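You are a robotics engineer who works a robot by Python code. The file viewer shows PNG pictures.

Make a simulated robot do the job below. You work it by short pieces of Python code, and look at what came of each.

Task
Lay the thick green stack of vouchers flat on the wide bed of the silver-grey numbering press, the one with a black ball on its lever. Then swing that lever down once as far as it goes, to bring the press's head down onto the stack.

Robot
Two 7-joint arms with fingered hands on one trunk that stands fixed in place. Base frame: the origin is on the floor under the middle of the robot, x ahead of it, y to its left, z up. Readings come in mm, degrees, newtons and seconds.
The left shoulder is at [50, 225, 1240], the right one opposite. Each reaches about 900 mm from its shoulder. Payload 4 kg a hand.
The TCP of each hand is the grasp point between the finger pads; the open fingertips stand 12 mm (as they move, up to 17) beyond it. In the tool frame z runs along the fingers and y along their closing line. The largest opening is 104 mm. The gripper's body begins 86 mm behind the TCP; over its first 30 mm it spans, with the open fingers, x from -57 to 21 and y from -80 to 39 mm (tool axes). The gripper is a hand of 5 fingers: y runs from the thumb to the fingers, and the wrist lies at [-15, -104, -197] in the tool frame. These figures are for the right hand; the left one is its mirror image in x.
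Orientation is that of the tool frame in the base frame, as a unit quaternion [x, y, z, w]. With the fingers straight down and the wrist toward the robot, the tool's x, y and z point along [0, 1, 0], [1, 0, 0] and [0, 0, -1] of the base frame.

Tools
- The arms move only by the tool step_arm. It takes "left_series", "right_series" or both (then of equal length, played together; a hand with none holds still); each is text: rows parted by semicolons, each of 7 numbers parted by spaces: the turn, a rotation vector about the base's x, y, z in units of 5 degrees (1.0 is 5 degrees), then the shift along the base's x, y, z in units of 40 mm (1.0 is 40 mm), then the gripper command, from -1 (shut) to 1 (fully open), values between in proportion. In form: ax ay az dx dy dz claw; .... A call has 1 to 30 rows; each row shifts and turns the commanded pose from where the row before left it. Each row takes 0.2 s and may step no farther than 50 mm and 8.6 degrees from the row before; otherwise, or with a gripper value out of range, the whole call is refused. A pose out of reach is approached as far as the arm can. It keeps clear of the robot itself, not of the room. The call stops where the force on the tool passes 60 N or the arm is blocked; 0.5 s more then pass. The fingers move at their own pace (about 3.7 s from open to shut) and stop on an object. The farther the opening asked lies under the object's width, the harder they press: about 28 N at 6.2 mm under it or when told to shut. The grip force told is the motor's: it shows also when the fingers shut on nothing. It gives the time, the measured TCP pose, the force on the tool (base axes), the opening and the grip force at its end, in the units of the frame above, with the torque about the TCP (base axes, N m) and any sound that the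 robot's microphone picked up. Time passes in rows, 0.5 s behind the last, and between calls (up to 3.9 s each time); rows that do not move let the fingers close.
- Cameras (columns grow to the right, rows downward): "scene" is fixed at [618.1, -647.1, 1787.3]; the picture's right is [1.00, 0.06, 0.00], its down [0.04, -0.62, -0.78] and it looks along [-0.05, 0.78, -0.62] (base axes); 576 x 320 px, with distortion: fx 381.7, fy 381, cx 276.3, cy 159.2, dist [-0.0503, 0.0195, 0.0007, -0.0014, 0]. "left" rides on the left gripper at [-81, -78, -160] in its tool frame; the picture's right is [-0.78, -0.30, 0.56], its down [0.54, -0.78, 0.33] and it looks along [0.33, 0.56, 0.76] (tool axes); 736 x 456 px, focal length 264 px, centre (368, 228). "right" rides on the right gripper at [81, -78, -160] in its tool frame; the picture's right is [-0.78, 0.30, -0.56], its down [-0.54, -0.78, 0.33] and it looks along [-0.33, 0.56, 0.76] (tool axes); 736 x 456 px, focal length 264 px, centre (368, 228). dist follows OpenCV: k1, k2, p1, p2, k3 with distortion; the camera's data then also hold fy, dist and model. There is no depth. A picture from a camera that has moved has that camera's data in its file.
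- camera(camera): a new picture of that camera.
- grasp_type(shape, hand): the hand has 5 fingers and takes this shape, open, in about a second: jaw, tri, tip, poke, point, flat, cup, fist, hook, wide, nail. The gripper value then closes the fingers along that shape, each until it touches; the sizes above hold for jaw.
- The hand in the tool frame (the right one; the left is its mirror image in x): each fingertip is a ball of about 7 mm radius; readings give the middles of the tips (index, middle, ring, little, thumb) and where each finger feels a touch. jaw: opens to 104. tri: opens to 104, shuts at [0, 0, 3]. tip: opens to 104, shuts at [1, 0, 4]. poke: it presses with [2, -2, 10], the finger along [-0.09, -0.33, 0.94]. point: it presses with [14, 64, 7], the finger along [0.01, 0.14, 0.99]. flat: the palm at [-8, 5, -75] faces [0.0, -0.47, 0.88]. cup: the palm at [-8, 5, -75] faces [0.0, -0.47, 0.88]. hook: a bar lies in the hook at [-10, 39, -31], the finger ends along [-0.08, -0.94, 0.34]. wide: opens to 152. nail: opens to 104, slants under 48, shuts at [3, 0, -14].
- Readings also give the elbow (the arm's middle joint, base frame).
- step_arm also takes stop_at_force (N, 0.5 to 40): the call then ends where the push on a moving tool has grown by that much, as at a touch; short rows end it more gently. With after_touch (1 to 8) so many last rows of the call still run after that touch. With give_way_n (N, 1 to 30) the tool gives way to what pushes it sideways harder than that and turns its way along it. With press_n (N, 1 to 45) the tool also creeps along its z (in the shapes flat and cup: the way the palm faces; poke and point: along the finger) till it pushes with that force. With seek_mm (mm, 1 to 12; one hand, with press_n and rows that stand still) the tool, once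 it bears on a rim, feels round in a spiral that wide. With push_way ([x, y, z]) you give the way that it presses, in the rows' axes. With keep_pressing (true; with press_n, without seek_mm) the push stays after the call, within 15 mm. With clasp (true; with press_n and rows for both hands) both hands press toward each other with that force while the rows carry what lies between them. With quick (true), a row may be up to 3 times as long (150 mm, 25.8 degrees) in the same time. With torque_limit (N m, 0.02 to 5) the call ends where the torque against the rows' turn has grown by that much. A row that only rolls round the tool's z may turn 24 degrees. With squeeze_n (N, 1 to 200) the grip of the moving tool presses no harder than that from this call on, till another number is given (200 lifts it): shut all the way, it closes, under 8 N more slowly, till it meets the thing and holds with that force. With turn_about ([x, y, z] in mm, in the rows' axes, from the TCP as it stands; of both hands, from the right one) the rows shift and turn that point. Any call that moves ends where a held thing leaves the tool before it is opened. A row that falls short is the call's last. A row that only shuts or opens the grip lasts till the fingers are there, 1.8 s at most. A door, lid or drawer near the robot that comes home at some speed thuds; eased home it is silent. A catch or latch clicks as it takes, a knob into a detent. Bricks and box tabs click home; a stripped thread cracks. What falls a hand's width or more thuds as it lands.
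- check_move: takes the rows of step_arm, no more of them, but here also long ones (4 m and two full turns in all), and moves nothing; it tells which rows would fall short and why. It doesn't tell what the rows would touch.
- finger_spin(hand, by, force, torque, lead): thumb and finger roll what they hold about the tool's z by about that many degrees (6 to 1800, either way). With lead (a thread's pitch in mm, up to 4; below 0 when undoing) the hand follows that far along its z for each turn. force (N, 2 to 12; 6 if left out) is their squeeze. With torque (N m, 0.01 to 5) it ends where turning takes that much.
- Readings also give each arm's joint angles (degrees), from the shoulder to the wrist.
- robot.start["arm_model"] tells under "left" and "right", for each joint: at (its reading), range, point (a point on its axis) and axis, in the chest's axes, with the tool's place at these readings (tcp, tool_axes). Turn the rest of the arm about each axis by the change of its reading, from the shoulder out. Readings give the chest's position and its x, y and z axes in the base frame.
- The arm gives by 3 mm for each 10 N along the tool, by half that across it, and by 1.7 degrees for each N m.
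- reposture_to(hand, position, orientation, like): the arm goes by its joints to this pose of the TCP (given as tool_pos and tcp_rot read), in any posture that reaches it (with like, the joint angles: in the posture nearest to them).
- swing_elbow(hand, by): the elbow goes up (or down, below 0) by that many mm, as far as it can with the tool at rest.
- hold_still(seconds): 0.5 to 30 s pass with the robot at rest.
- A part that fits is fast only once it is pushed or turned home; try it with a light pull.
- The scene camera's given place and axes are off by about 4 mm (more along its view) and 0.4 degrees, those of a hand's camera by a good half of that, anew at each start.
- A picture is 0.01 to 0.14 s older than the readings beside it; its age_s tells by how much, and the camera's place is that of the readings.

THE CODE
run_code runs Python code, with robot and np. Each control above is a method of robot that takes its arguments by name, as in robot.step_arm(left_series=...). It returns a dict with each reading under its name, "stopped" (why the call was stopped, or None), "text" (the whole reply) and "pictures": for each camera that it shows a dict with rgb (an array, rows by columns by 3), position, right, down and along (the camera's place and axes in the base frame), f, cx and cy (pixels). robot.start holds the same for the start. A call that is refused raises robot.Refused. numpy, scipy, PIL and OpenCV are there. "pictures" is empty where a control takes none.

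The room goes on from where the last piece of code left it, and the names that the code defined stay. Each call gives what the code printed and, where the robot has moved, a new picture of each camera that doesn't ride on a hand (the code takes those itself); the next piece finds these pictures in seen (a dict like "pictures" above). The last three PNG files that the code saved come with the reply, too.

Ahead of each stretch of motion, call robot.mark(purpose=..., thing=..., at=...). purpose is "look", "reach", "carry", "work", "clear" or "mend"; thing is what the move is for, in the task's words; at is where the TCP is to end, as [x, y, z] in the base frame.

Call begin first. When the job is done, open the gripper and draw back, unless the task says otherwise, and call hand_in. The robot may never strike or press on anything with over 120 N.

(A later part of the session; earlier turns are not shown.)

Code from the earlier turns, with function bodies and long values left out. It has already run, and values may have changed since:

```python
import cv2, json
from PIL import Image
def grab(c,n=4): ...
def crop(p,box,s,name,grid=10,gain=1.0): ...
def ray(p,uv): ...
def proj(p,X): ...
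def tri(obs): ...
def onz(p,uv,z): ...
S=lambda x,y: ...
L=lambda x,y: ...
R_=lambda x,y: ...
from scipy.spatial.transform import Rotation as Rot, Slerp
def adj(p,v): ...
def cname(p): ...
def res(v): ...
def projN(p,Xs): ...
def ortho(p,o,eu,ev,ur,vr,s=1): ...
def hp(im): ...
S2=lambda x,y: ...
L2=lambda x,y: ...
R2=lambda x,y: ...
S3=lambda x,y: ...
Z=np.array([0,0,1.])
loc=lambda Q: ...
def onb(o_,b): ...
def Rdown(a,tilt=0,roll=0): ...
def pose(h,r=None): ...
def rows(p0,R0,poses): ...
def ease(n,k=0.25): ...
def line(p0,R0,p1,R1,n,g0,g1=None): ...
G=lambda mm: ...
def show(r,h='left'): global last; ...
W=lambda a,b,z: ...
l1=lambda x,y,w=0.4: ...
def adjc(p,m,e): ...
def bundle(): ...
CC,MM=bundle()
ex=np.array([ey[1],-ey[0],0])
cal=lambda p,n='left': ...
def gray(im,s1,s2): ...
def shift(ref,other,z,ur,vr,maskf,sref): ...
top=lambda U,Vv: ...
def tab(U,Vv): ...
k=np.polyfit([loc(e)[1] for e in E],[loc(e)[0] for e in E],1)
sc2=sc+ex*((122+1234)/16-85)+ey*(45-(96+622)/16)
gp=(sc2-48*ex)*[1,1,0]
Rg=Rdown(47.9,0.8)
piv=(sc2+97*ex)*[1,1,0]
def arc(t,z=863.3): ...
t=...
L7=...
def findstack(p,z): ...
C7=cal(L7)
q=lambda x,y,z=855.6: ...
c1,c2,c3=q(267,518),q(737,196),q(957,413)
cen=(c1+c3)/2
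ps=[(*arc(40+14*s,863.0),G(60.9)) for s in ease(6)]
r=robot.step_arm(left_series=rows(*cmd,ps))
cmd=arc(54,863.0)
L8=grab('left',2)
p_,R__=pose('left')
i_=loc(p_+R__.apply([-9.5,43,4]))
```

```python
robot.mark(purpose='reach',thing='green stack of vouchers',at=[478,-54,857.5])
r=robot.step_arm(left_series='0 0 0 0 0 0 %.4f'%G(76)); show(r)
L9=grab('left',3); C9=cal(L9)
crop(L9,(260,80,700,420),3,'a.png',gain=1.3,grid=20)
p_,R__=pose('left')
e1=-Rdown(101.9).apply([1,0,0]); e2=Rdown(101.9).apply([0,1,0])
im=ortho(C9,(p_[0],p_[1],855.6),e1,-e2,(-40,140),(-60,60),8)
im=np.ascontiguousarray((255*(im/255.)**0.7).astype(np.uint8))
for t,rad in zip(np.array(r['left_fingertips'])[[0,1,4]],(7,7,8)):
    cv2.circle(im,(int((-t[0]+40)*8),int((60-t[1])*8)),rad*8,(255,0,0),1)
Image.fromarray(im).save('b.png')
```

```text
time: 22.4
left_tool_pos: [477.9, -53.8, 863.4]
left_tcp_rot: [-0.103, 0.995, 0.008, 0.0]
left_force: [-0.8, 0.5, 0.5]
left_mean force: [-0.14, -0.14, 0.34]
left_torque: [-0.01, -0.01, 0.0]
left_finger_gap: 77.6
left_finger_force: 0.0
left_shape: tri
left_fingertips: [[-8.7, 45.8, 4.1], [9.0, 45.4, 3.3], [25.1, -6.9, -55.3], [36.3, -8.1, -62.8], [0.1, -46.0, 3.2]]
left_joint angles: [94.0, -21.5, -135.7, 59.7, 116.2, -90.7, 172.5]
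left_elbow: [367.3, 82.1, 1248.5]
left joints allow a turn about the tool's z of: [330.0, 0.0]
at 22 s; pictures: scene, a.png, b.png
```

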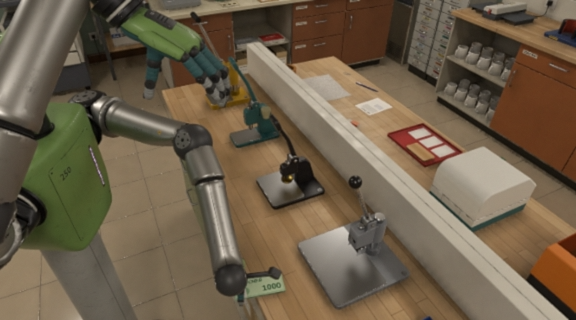

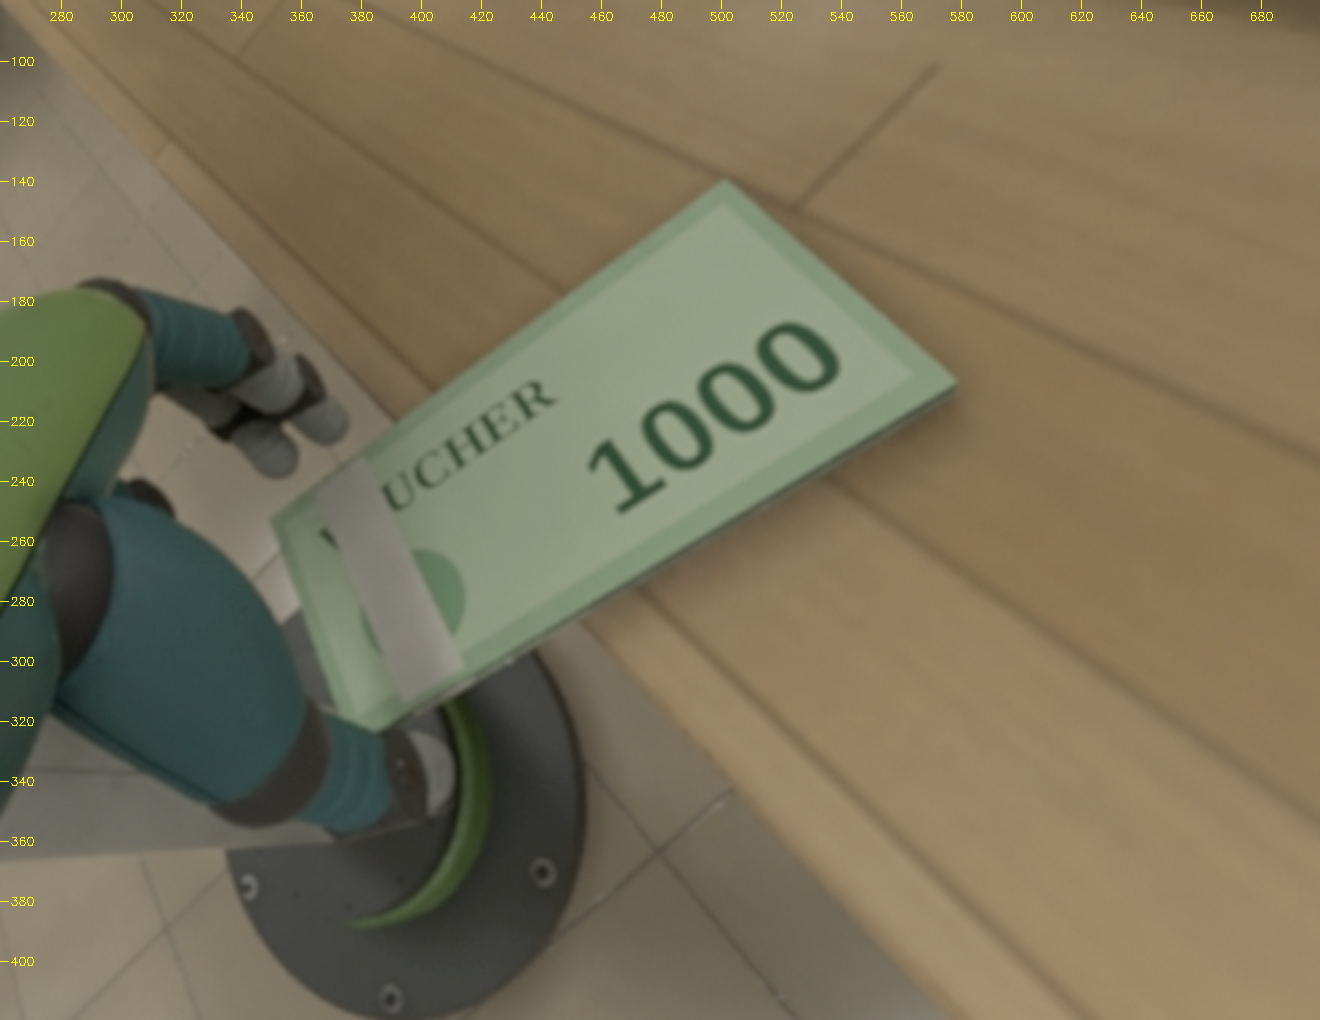

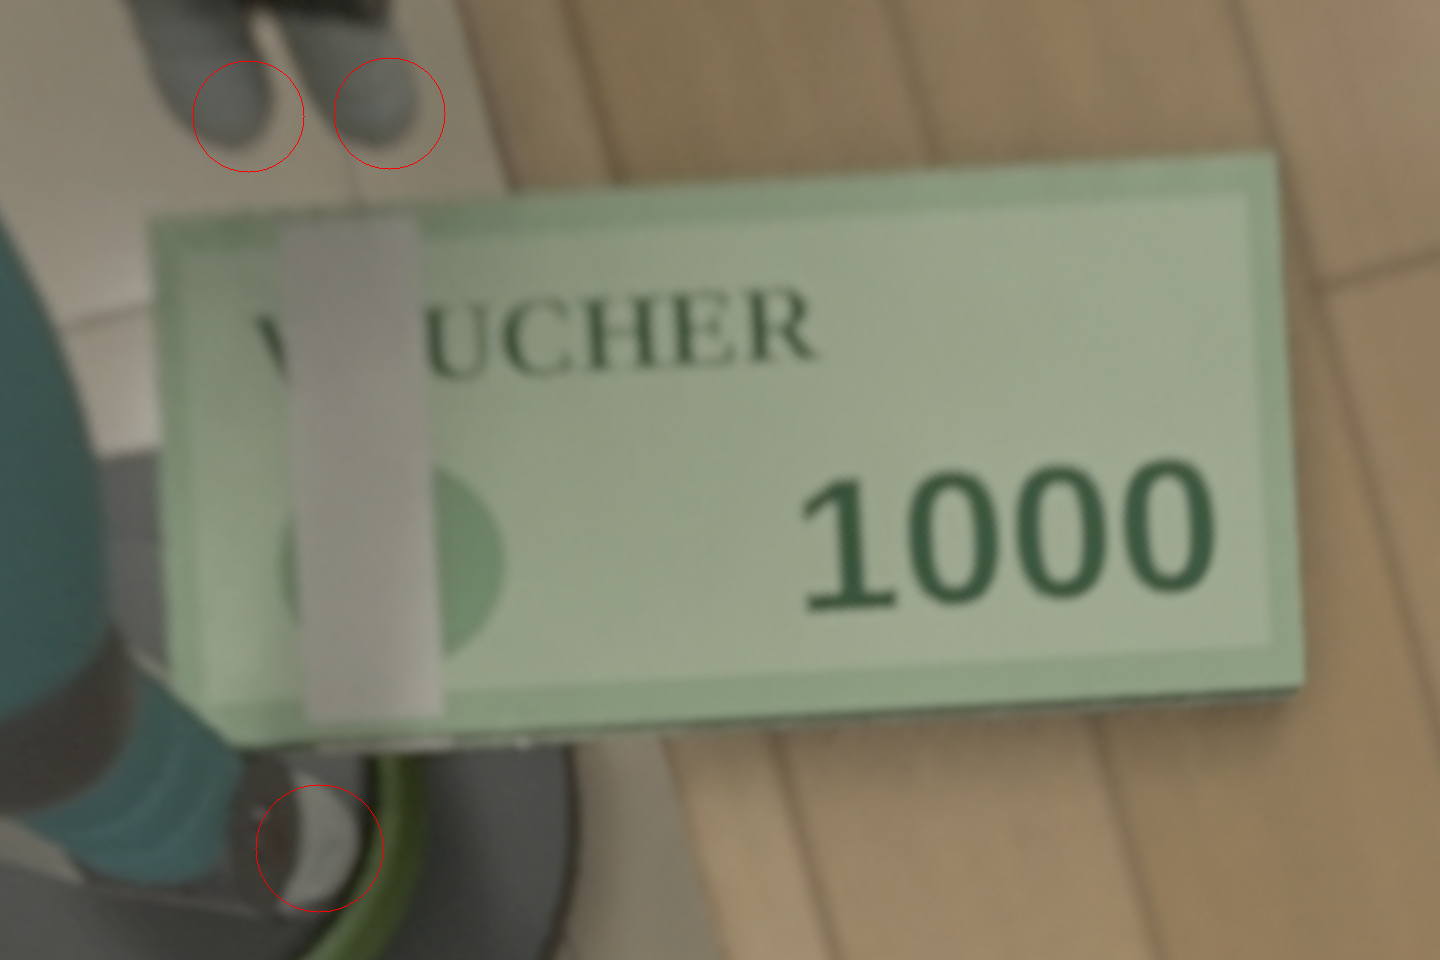

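```python
ps=[(*arc(54,z),G(76)) for z in (861,858.5,856.7,856.5)]
r=robot.step_arm(left_series=rows(*cmd,ps),stop_at_force=4); cmd=arc(54,856.5); show(r); print(r['stopped'])
if r['stopped'] is None and 'left_touch' not in r:
    r=robot.step_arm(left_series='; '.join(['0 0 0 0 0 0 %.4f'%G(56)]*3),squeeze_n=15); show(r)
L10=grab('left',2)
crop(L10,(260,80,700,420),3,'a.png',gain=1.3,grid=20)
```

```text
time: 23.4
left_tool_pos: [477.3, -53.6, 856.6]
left_tcp_rot: [-0.103, 0.995, 0.009, 0.0]
left_force: [0.5, -0.9, 0.4]
left_torque: [-0.01, 0.0, 0.03]
left_finger_gap: 77.7
left_finger_force: 0.0
left_shape: tri
left_fingertips: [[-8.7, 45.8, 4.1], [9.0, 45.4, 3.3], [25.1, -6.9, -55.3], [36.3, -8.1, -62.8], [0.1, -46.0, 3.2]]
left_joint angles: [93.0, -21.7, -136.0, 59.0, 115.8, -90.5, 172.4]
left_elbow: [372.1, 83.6, 1243.4]
left joints allow a turn about the tool's z of: [330.0, 0.0]
None
time: 24.8
left_tool_pos: [477.4, -53.7, 856.7]
left_tcp_rot: [-0.103, 0.995, 0.009, 0.0]
left_force: [0.3, -0.2, 0.0]
left_mean force: [-0.03, -0.23, 0.11]
left_torque: [0.03, 0.01, 0.01]
left_finger_gap: 60.1
left_finger_force: 15.1
left_shape: tri
left_fingertips: [[-9.5, 38.6, 3.6], [9.7, 38.4, 4.3], [25.4, -7.4, -63.0], [36.3, -7.3, -67.3], [-0.2, -37.5, 2.8]]
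left_touch: [[-9.1, 34.0, 4.7], [7.8, 32.9, 4.1], -, -, [0.0, -32.2, 2.6]]
left_joint angles: [93.0, -21.7, -136.0, 59.0, 115.8, -90.5, 172.4]
left_elbow: [368.3, 81.3, 1242.7]
left joints allow a turn about the tool's z of: [330.0, 0.0]
at 25 s; pictures: scene, a.png
```

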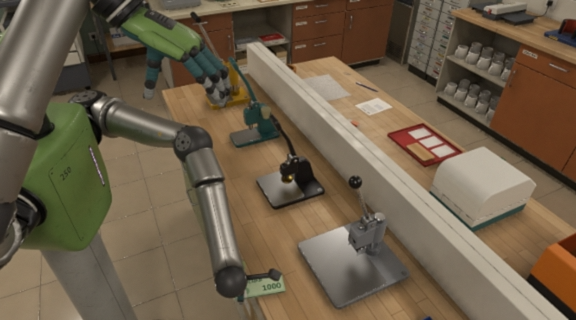

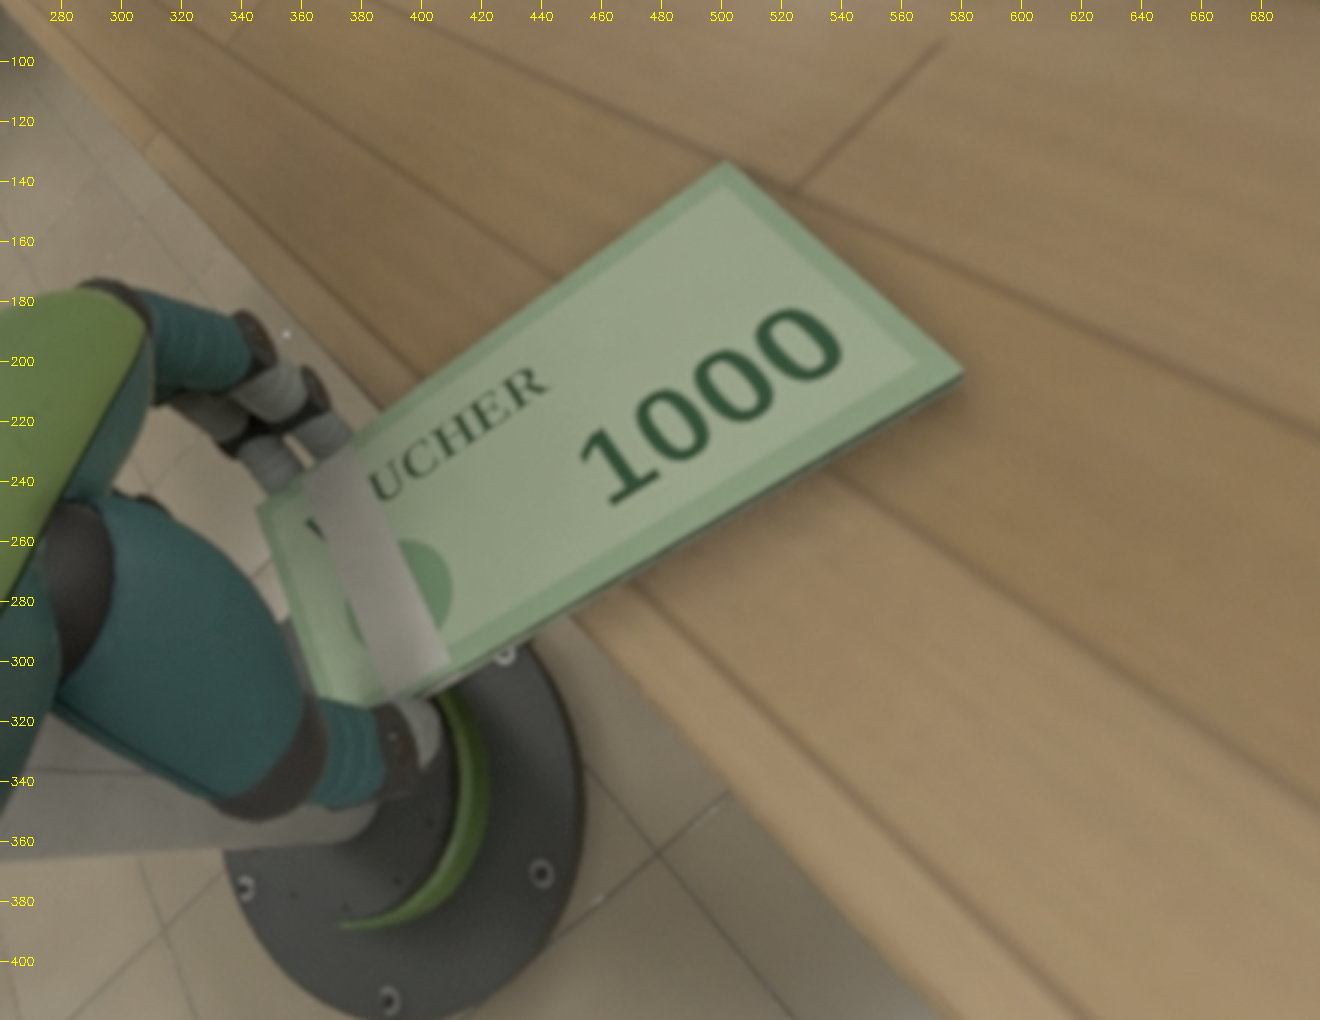

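```python
robot.mark(purpose='carry',thing='green stack of vouchers',at=[float(t) for t in W(-8,60,880)])
Rp=Rdown(25.5,0.9)
p1=W(-185,62,893)
pa,Ra=arc(54,868)
ps=[(*arc(54,z),G(56)) for z in (859,863,868)]
for s,(p_,R__,g_) in zip(ease(15),line(pa,Ra,p1,Rp,15,G(56))):
    p_=p_.copy(); p_[2]=868+25*min(1,s)**0.4; ps.append((p_,R__,g_))
t=robot.check_move(left_series=rows(*cmd,ps+[(W(-8,60,893),Rp,G(56)),(W(-8,60,878),Rp,G(56))]))['text']; print(t)
if t.startswith('every'):
    r=robot.step_arm(left_series=rows(*cmd,ps)); cmd=(p1,Rp); show(r); print(r['stopped'],p1)
    L11=grab('left',3); S11=grab('scene')
    crop(L11,(0,0,736,456),2,'a.png',gain=1.3,grid=50)
    crop(S11,(180,130,430,320),6,'b.png')
```

```text
every row is in reach
left fingertips at the last pose, as now bent (base frame): [[806.0, 122.0, 875.0], [797.0, 137.0, 875.0], [748.0, 132.0, 941.0], [744.0, 142.0, 947.0], [733.0, 97.0, 875.0]]
time: 28.7
left_tool_pos: [609.1, 32.3, 894.1]
left_tcp_rot: [0.536, 0.844, 0.007, 0.003]
left_force: [-0.1, 0.1, -0.1]
left_torque: [0.03, -0.03, 0.0]
left_finger_gap: 60.1
left_finger_force: 14.9
left_shape: tri
left_fingertips: [[-9.5, 38.6, 3.6], [9.7, 38.4, 4.3], [25.2, -5.7, -65.0], [36.5, -6.7, -71.6], [-0.2, -37.5, 2.8]]
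left_touch: [[-8.8, 34.3, 3.9], [7.8, 34.4, 3.7], -, -, [-0.2, -32.0, 3.1]]
left_joint angles: [91.5, 10.5, -118.1, 84.2, 55.2, -73.1, 112.8]
left_elbow: [398.7, 272.7, 1242.4]
left joints allow a turn about the tool's z of: [70.0, -90.0]
None [609.12  31.55 893.  ]
at 29 s; pictures: scene, a.png, b.png
```

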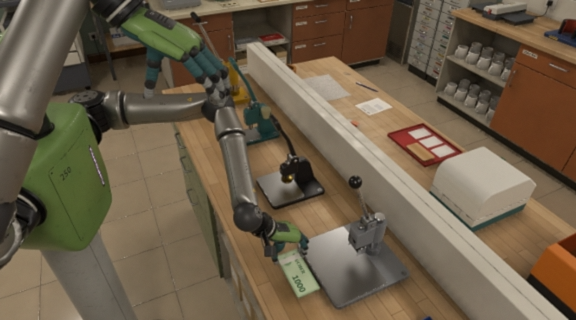

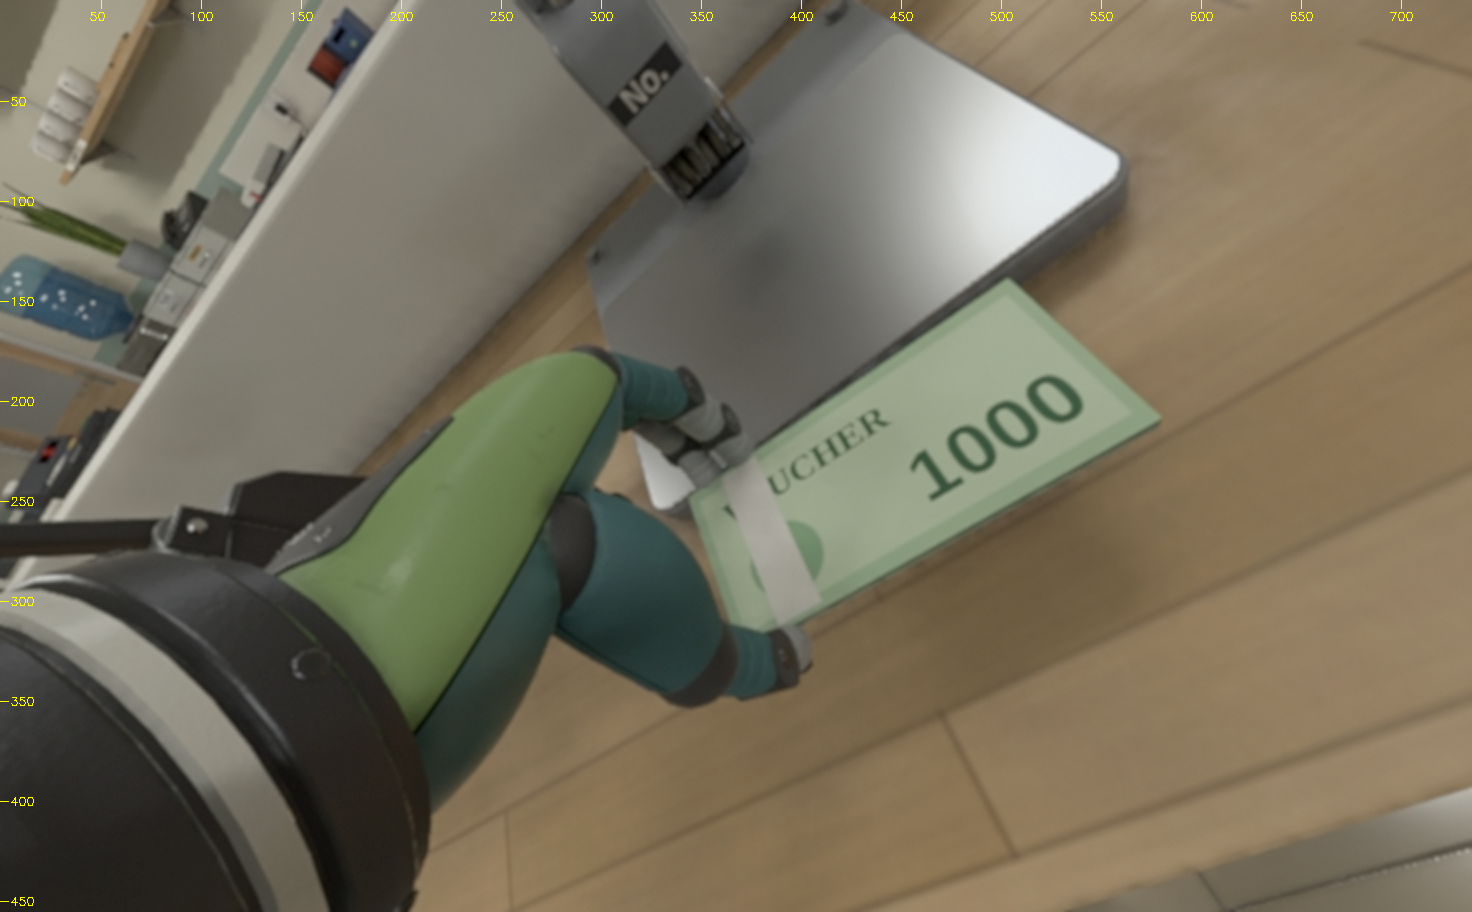

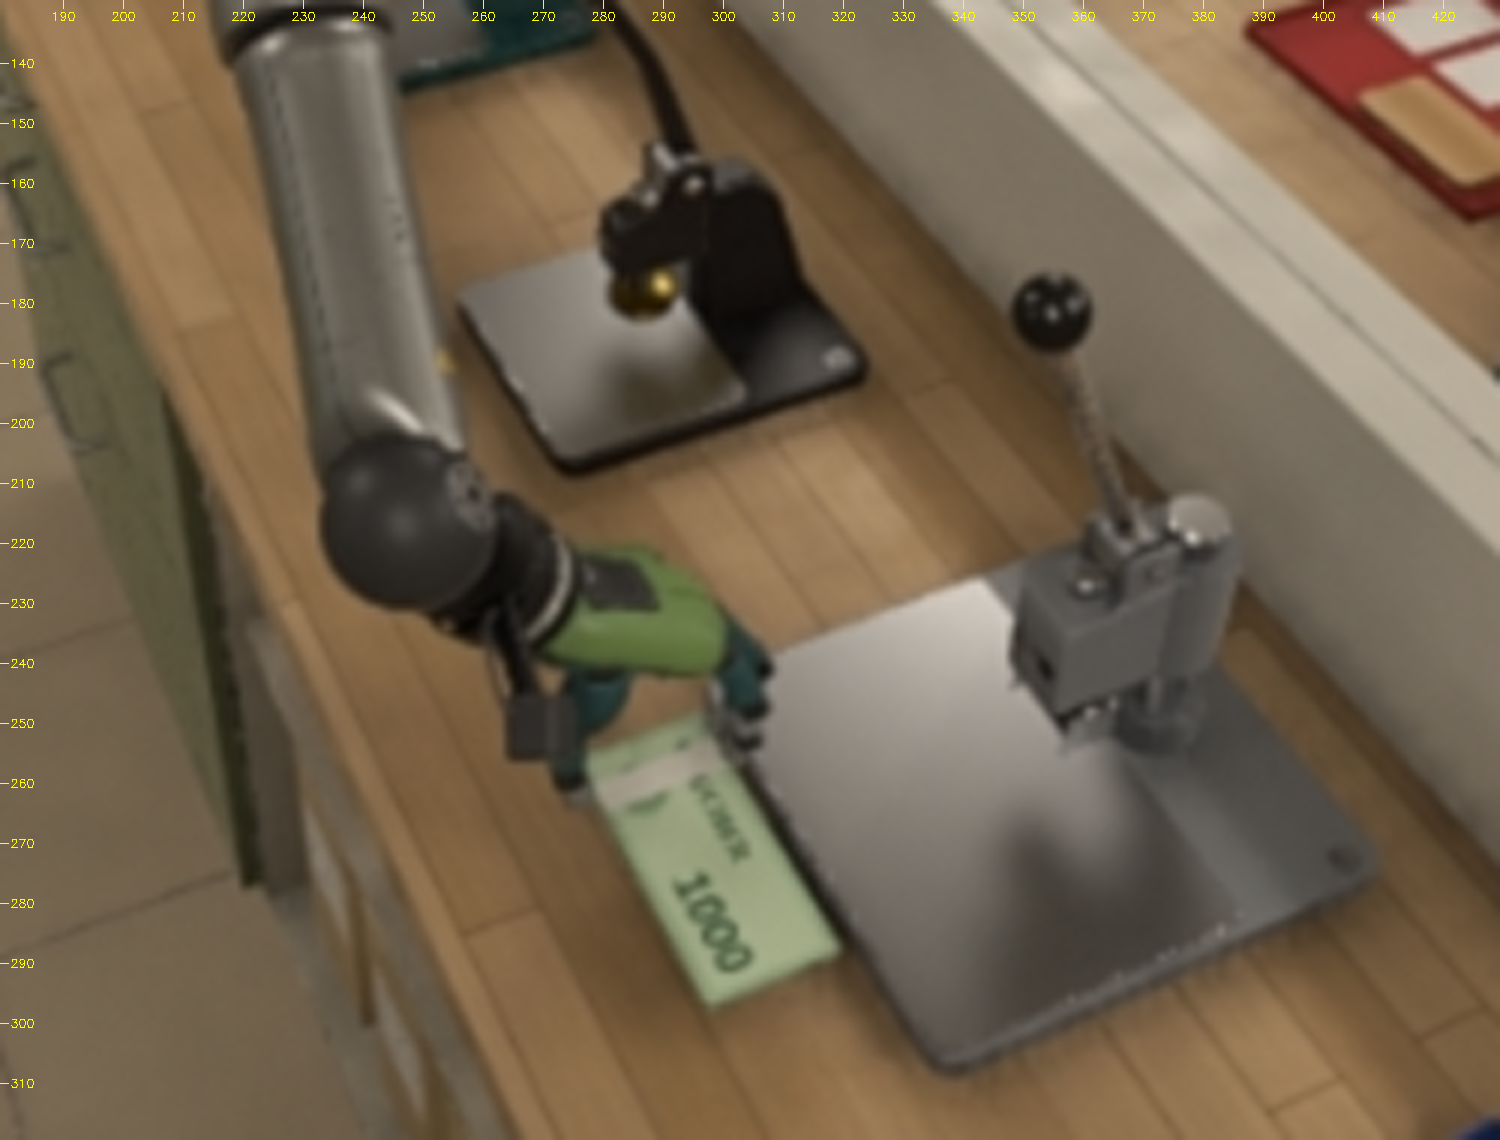

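```python
crop(L11,(250,0,470,170),7,'a.png',gain=1.5)
crop(L11,(430,0,600,230),6,'b.png',gain=1.2)
C11=cal(L11)
l=lambda x,y:(C11,(x/2-.5,y/2-.5)); s_=lambda x,y:(CC['S'],(180+x/6-.5,130+y/6-.5))
for n,o in dict(numfar=[l(1009,277),s_(843,950)],numnear=[l(1162,418),s_(712,1007)],bandfar=[l(688,495),s_(702,712)]).items():
    Xq,e=tri(o); print(n,loc(Xq),e)
```

```text
numfar [-151.1   -60.39  888.02] [[0.8, 0.4], [0.1, -0.2]]
numnear [-215.94  -59.86  885.25] [[1.0, 1.0], [0.2, -0.1]]
bandfar [-154.9    73.39  904.09] [[0.4, -0.0], [-0.0, -0.1]]
at 29 s; pictures: a.png, b.png
```

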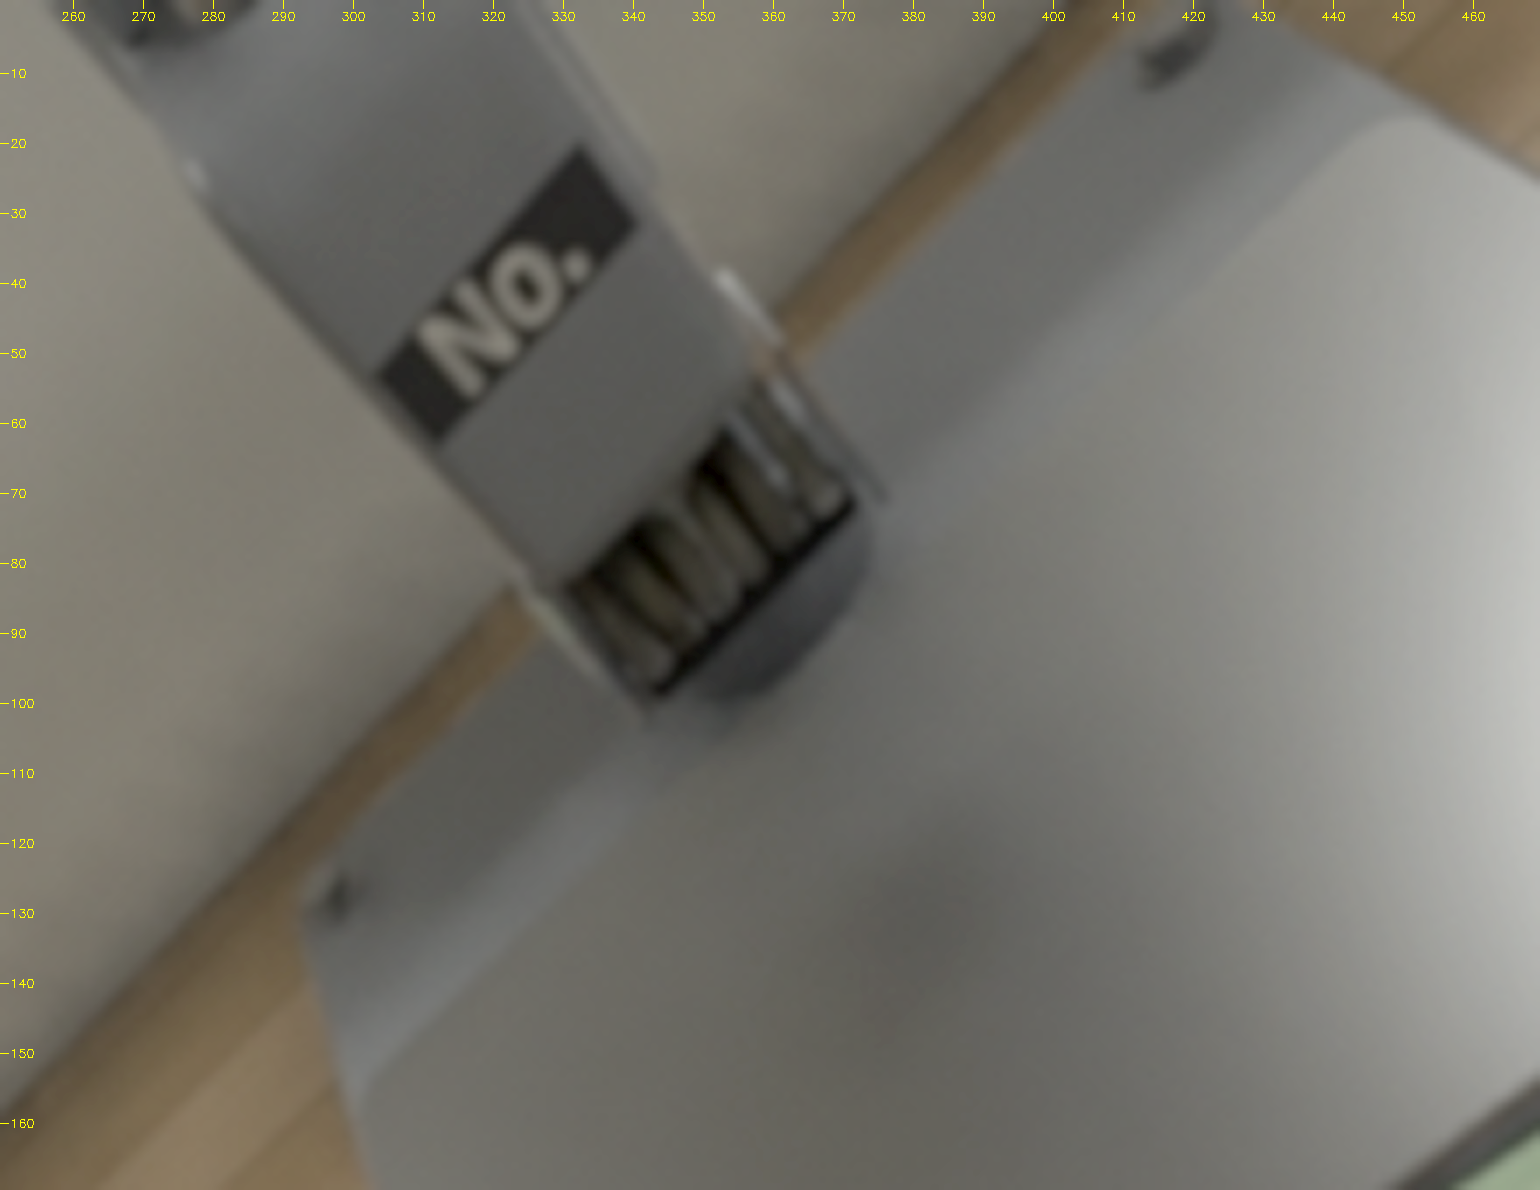

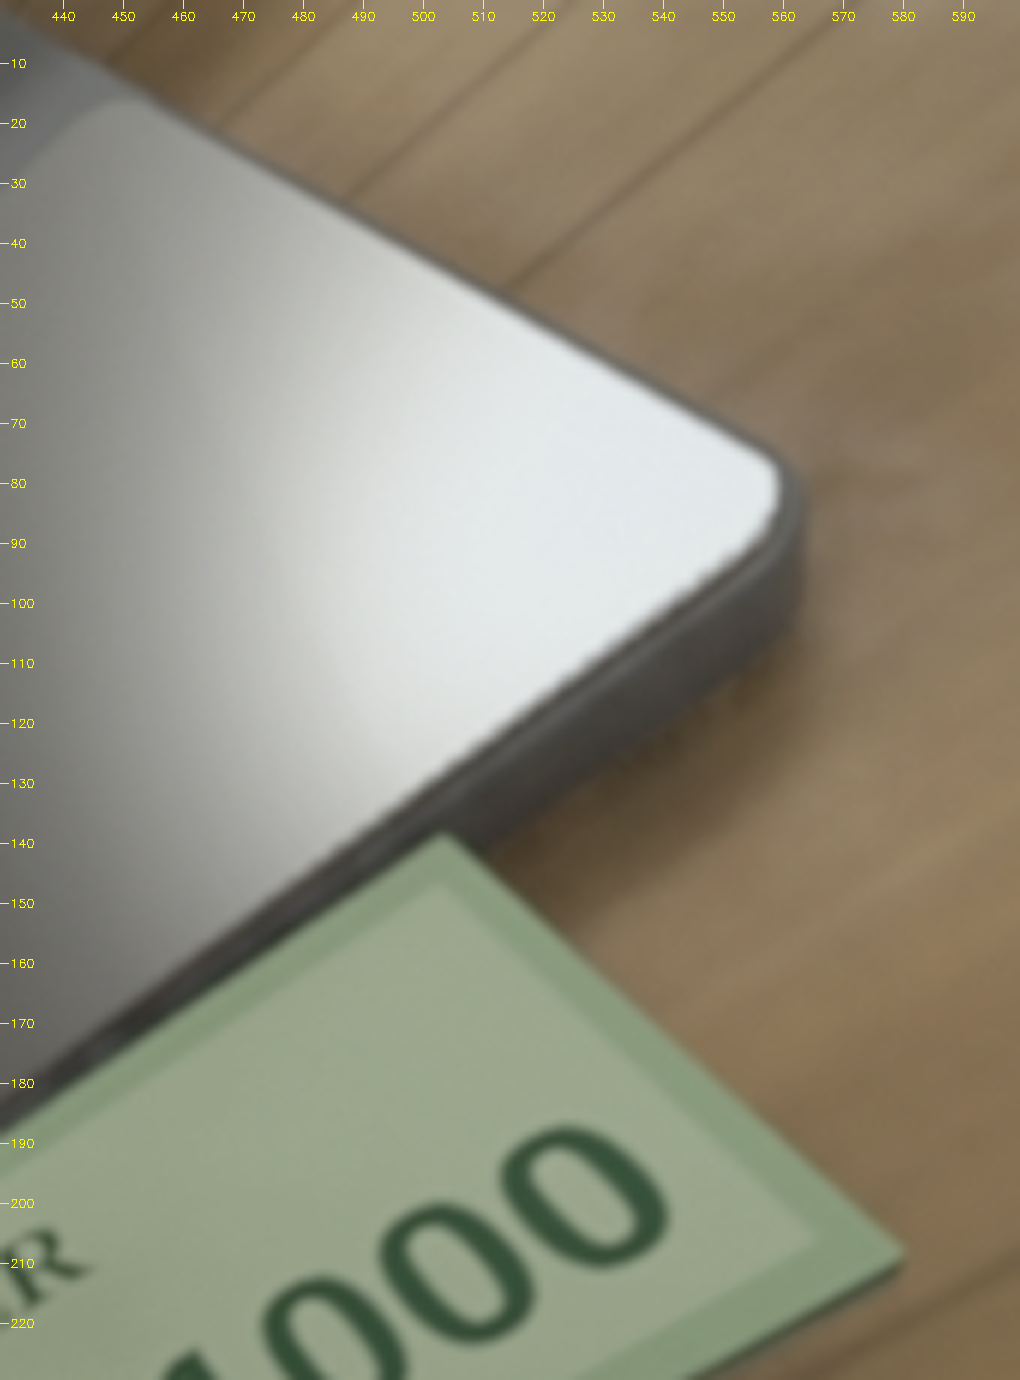

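```python
la=lambda x,y:(C11,(250+x/7-.5,y/7-.5)); lb=lambda x,y:(C11,(430+x/6-.5,y/6-.5))
s2=lambda x,y:(CC['S'],S2(x,y)[1]); l2=lambda x,y:(CC['L0'],L2(x,y)[1]); r2=lambda x,y:(CC['R0'],R2(x,y)[1])
for n,o in dict(cheekR=[la(886,502),s2(262,1050),r2(878,512)],cheekL=[la(645,722),s2(162,920),l2(582,1038)],screwR=[la(1178,48),(CC['S'],S(1352,864)[1]),r2(1083,382)],screwL=[la(330,895),r2(520,236)],
   bedfarR=[la(1400,103),(CC['L0'],L(490,302)[1]),r2(1103,515)],bedfarL=[la(352,1090),(CC['S'],S(868,490)[1])]).items():
    Xq,e=tri(o); print(n,loc(Xq),e)
print('base bottom',loc(onz(*lb(650,728),850)),'top',[loc(onz(*lb(600,652),z)) for z in (862,865,868)])
print('foot front',loc(onz(*la(820,655),865)),'bed far edge',loc(onz(*la(1100,360),866)),loc(onz(*la(500,945),866)))
print('die',loc(onz(*la(655,700),908)),loc(onz(*la(858,508),908)))
```

```text
cheekR [-14.55 -24.12 909.54] [[-1.1, 0.3], [0.2, 0.1], [0.1, 0.2]]
cheekL [-12.86  20.04 908.72] [[-0.5, 2.1], [0.5, -0.3], [0.6, -0.4]]
screwR [  94.06 -108.58  869.5 ] [[-1.6, 1.5], [-0.1, 0.1], [0.6, 0.1]]
screwL [ 89.29 101.26 873.7 ] [[-0.4, 1.2], [0.6, -0.2]]
bedfarR [  31.15 -117.8   870.67] [[-0.6, 1.0], [0.3, -0.3], [0.0, -0.1]]
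bedfarL [ 27.99 107.45 877.2 ] [[-0.8, 0.2], [0.1, 0.3]]
base bottom [-129.21  -96.14  850.  ] top [array([-123.54,  -94.67,  862.  ]), array([-125.82,  -93.36,  865.  ]), array([-128.1 ,  -92.04,  868.  ])]
foot front [ 43.02  -4.87 865.  ] bed far edge [ 46.57 -68.05 866.  ] [ 46.17  72.62 866.  ]
die [ -6.95  15.79 908.  ] [ -8.78 -21.93 908.  ]
at 29 s; pictures: none, as the robot has not moved
```

```python
p2=W(-5,60,886)
ps=line(*cmd,p2,Rp,10,G(56))
r=robot.step_arm(left_series=rows(*cmd,ps)); cmd=(p2,Rp); show(r); print(r['stopped'],loc(pose('left')[0]))
if r['stopped'] is None and np.linalg.norm(r['left_force'])<3:
    r=robot.step_arm(left_series='; '.join(['0 0 0 0 0 -0.05 %.4f'%G(56)]*7),stop_at_force=2.5); show(r); print(r['stopped'],loc(pose('left')[0]))
L12=grab('left',3); S12=grab('scene')
crop(L12,(0,0,736,456),2,'a.png',gain=1.3,grid=50)
crop(S12,(230,130,430,320),6,'b.png')
```

```text
time: 31.2
left_tool_pos: [768.0, 113.7, 886.5]
left_tcp_rot: [0.536, 0.844, 0.007, 0.002]
left_force: [0.3, 0.6, -0.4]
left_torque: [0.03, -0.02, 0.01]
left_finger_gap: 60.5
left_finger_force: 14.9
left_shape: tri
left_fingertips: [[-9.5, 38.6, 3.6], [9.7, 38.4, 4.3], [25.2, -5.7, -65.0], [36.5, -6.7, -71.6], [-0.2, -37.5, 2.8]]
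left_touch: [[-8.8, 34.0, 4.1], [8.6, 32.1, 4.0], -, -, [-0.4, -32.1, 3.1]]
left_joint angles: [83.6, 5.4, -113.6, 40.9, 64.6, -55.5, 78.6]
left_elbow: [397.2, 238.2, 1192.6]
left joints allow a turn about the tool's z of: [70.0, -20.0]
None [ -6.16  59.76 886.5 ]
time: 32.6
left_tool_pos: [768.1, 114.4, 882.1]
left_tcp_rot: [0.536, 0.844, 0.007, 0.002]
left_force: [-0.5, -0.5, 0.3]
left_torque: [0.03, 0.03, 0.02]
left_finger_gap: 60.5
left_finger_force: 14.8
left_shape: tri
left_fingertips: [[-9.5, 38.6, 3.6], [9.7, 38.4, 4.3], [25.2, -4.2, -65.7], [36.5, -6.7, -71.6], [-0.2, -37.5, 2.8]]
left_touch: [[-9.5, 34.4, 3.8], [8.5, 32.8, 4.1], -, -, [0.2, -33.3, 4.0]]
left_joint angles: [83.0, 5.1, -113.4, 40.0, 64.3, -55.1, 78.4]
left_elbow: [396.4, 239.9, 1189.7]
left joints allow a turn about the tool's z of: [70.0, -20.0]
stopped in row 4 (left hand): the force on the tool changed by as much as was asked; the commanded pose now lies on the row's line, as far along as the tool got
stopped in row 4 (left hand): the force on the tool changed by as much as was asked; the commanded pose now lies on the row's line, as far along as the tool got [ -5.74  60.33 882.1 ]
at 33 s; pictures: scene, a.png, b.png
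```

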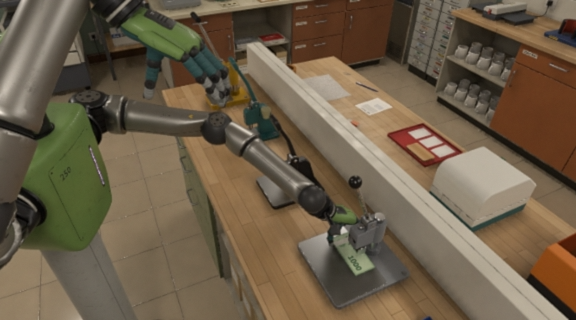

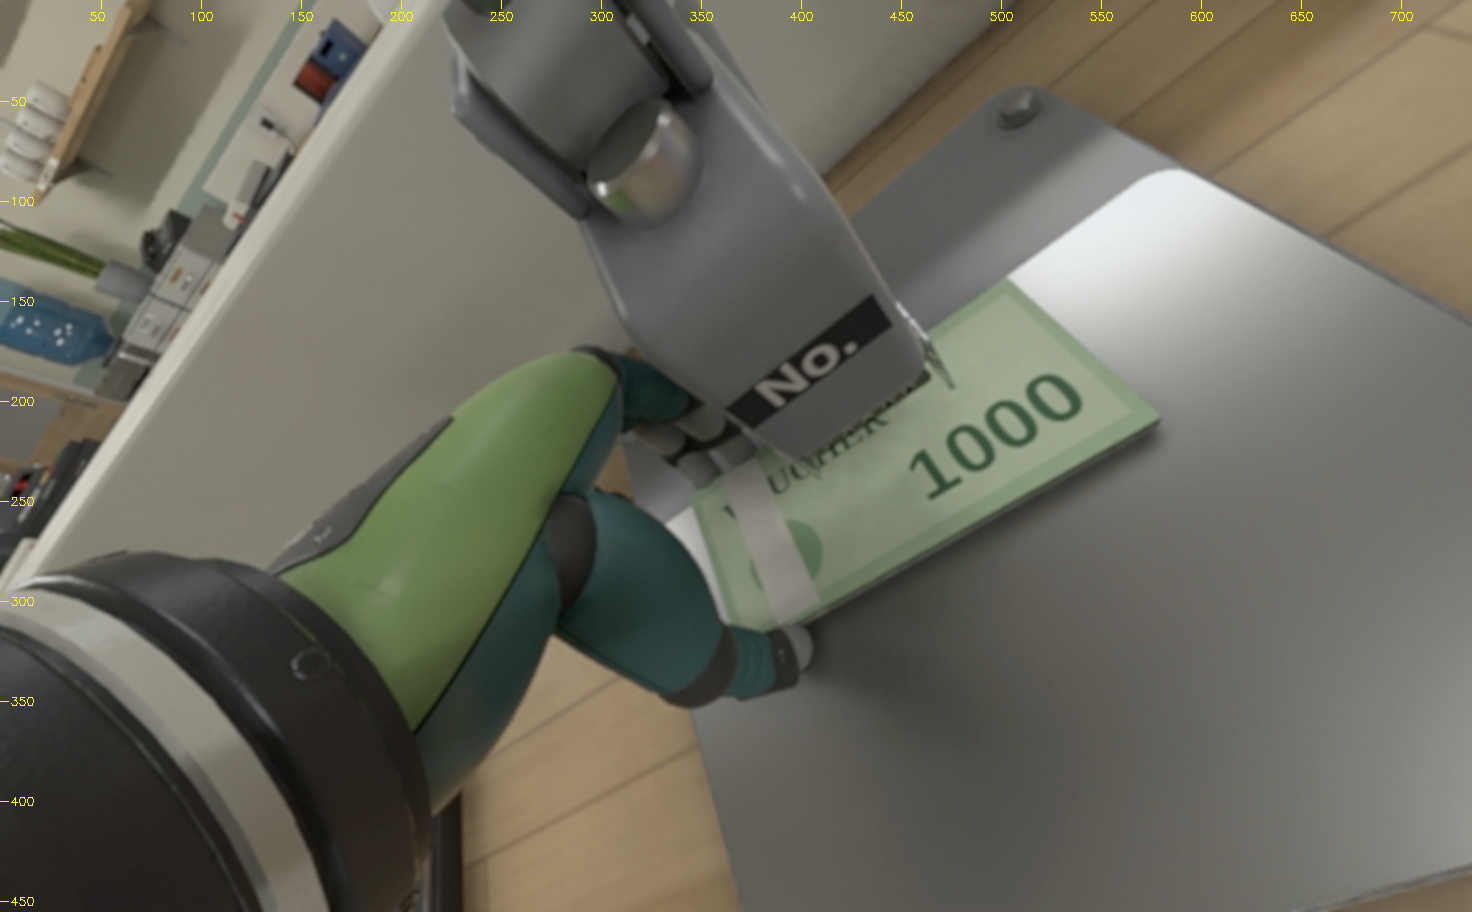

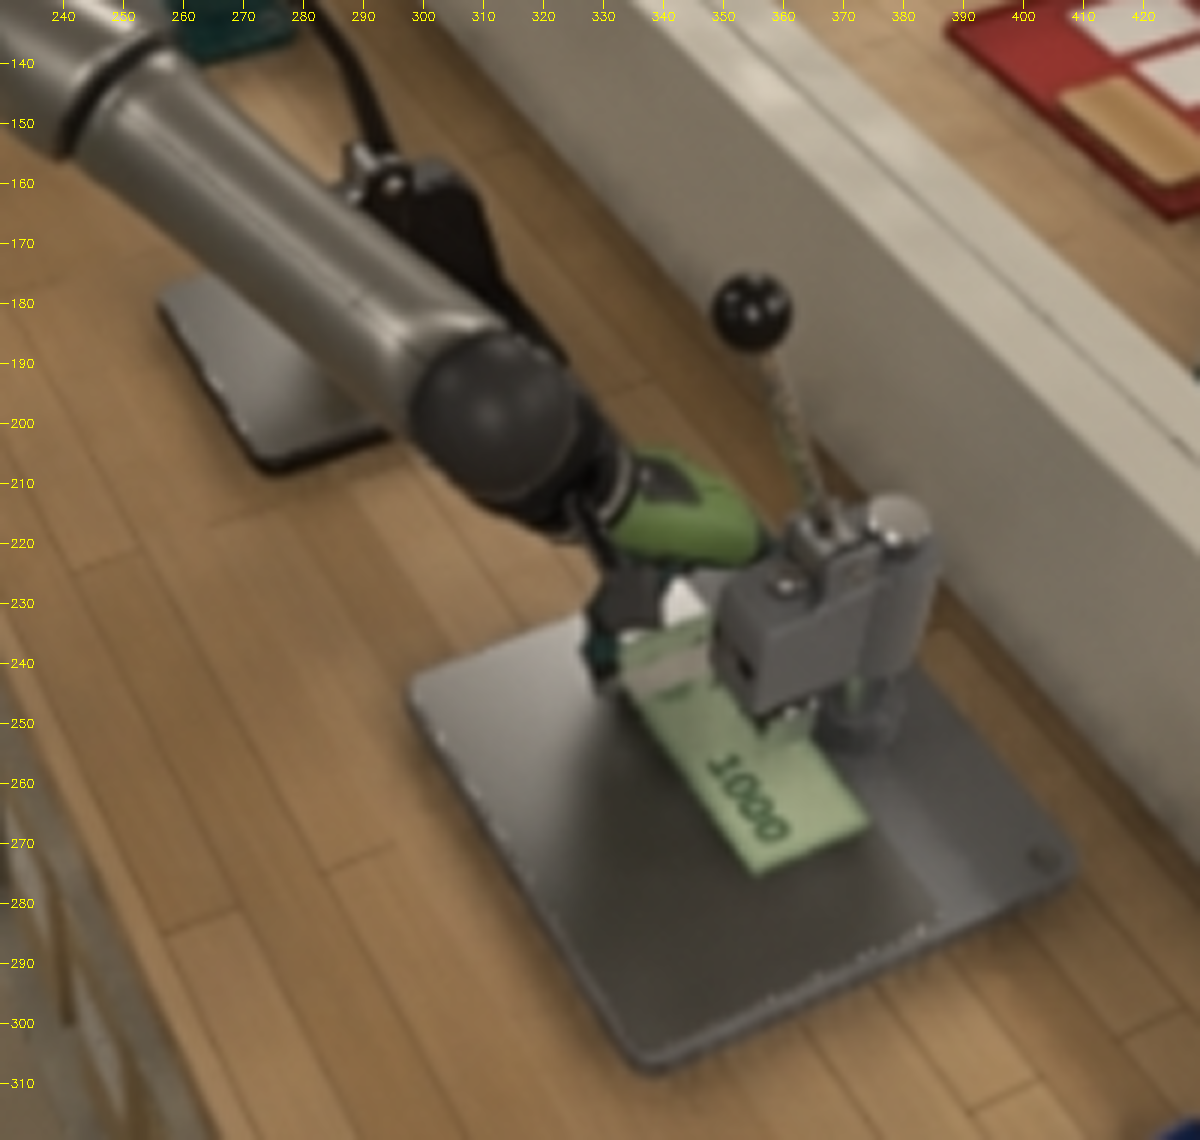

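```python
C12=cal(L12)
crop(L12,(480,25,640,230),6,'a.png',gain=1.1)
crop(L12,(205,0,385,130),8,'b.png',gain=1.5)
m=lambda x,y:(C12,(x/2-.5,y/2-.5))
for n,o in dict(plateCorner=[m(1168,169),la(1395,108)],screwR=[m(1018,105),la(1178,48),(CC['S'],S(1352,864)[1]),r2(1083,382)],
  labTR=[m(873,293),la(578,143)],labBR=[m(893,324),la(640,224)],labTL=[m(724,407),la(373,376)],labBL=[m(754,429),la(437,448)],cheekR=[m(953,390),la(886,502),s2(262,1050),r2(878,512)],
  numfar=[m(1007,277),(CC['S'],(230+872/6-.5,130+826/6-.5))],numnear=[m(1160,417),(CC['S'],(230+755/6-.5,130+876/6-.5))]).items():
    Xq,e=tri(o); print(n,loc(Xq),e)
```

```text
plateCorner [  30.83 -116.41  870.43] [[2.2, -2.5], [-0.8, 1.7]]
screwR [  94.15 -108.67  870.3 ] [[1.0, 2.2], [-1.8, 0.8], [-0.0, -0.0], [0.7, -0.0]]
labTR [-23.17 -18.75 968.54] [[1.8, -1.5], [-0.7, 0.8]]
labBR [-22.97 -18.94 958.33] [[2.0, -1.7], [-0.8, 1.0]]
labTL [-23.1   14.08 969.03] [[2.3, -0.9], [-1.1, 0.4]]
labBL [-23.57  14.06 958.99] [[2.0, -0.9], [-1.0, 0.4]]
cheekR [-14.   -23.64 909.15] [[2.6, -0.6], [-1.5, 0.8], [0.2, 0.0], [-0.1, 0.1]]
numfar [ 29.43 -60.98 874.73] [[1.0, 0.9], [0.2, -0.2]]
numnear [-36.14 -60.36 873.19] [[0.6, 1.1], [0.2, -0.1]]
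at 33 s; pictures: a.png, b.png
```

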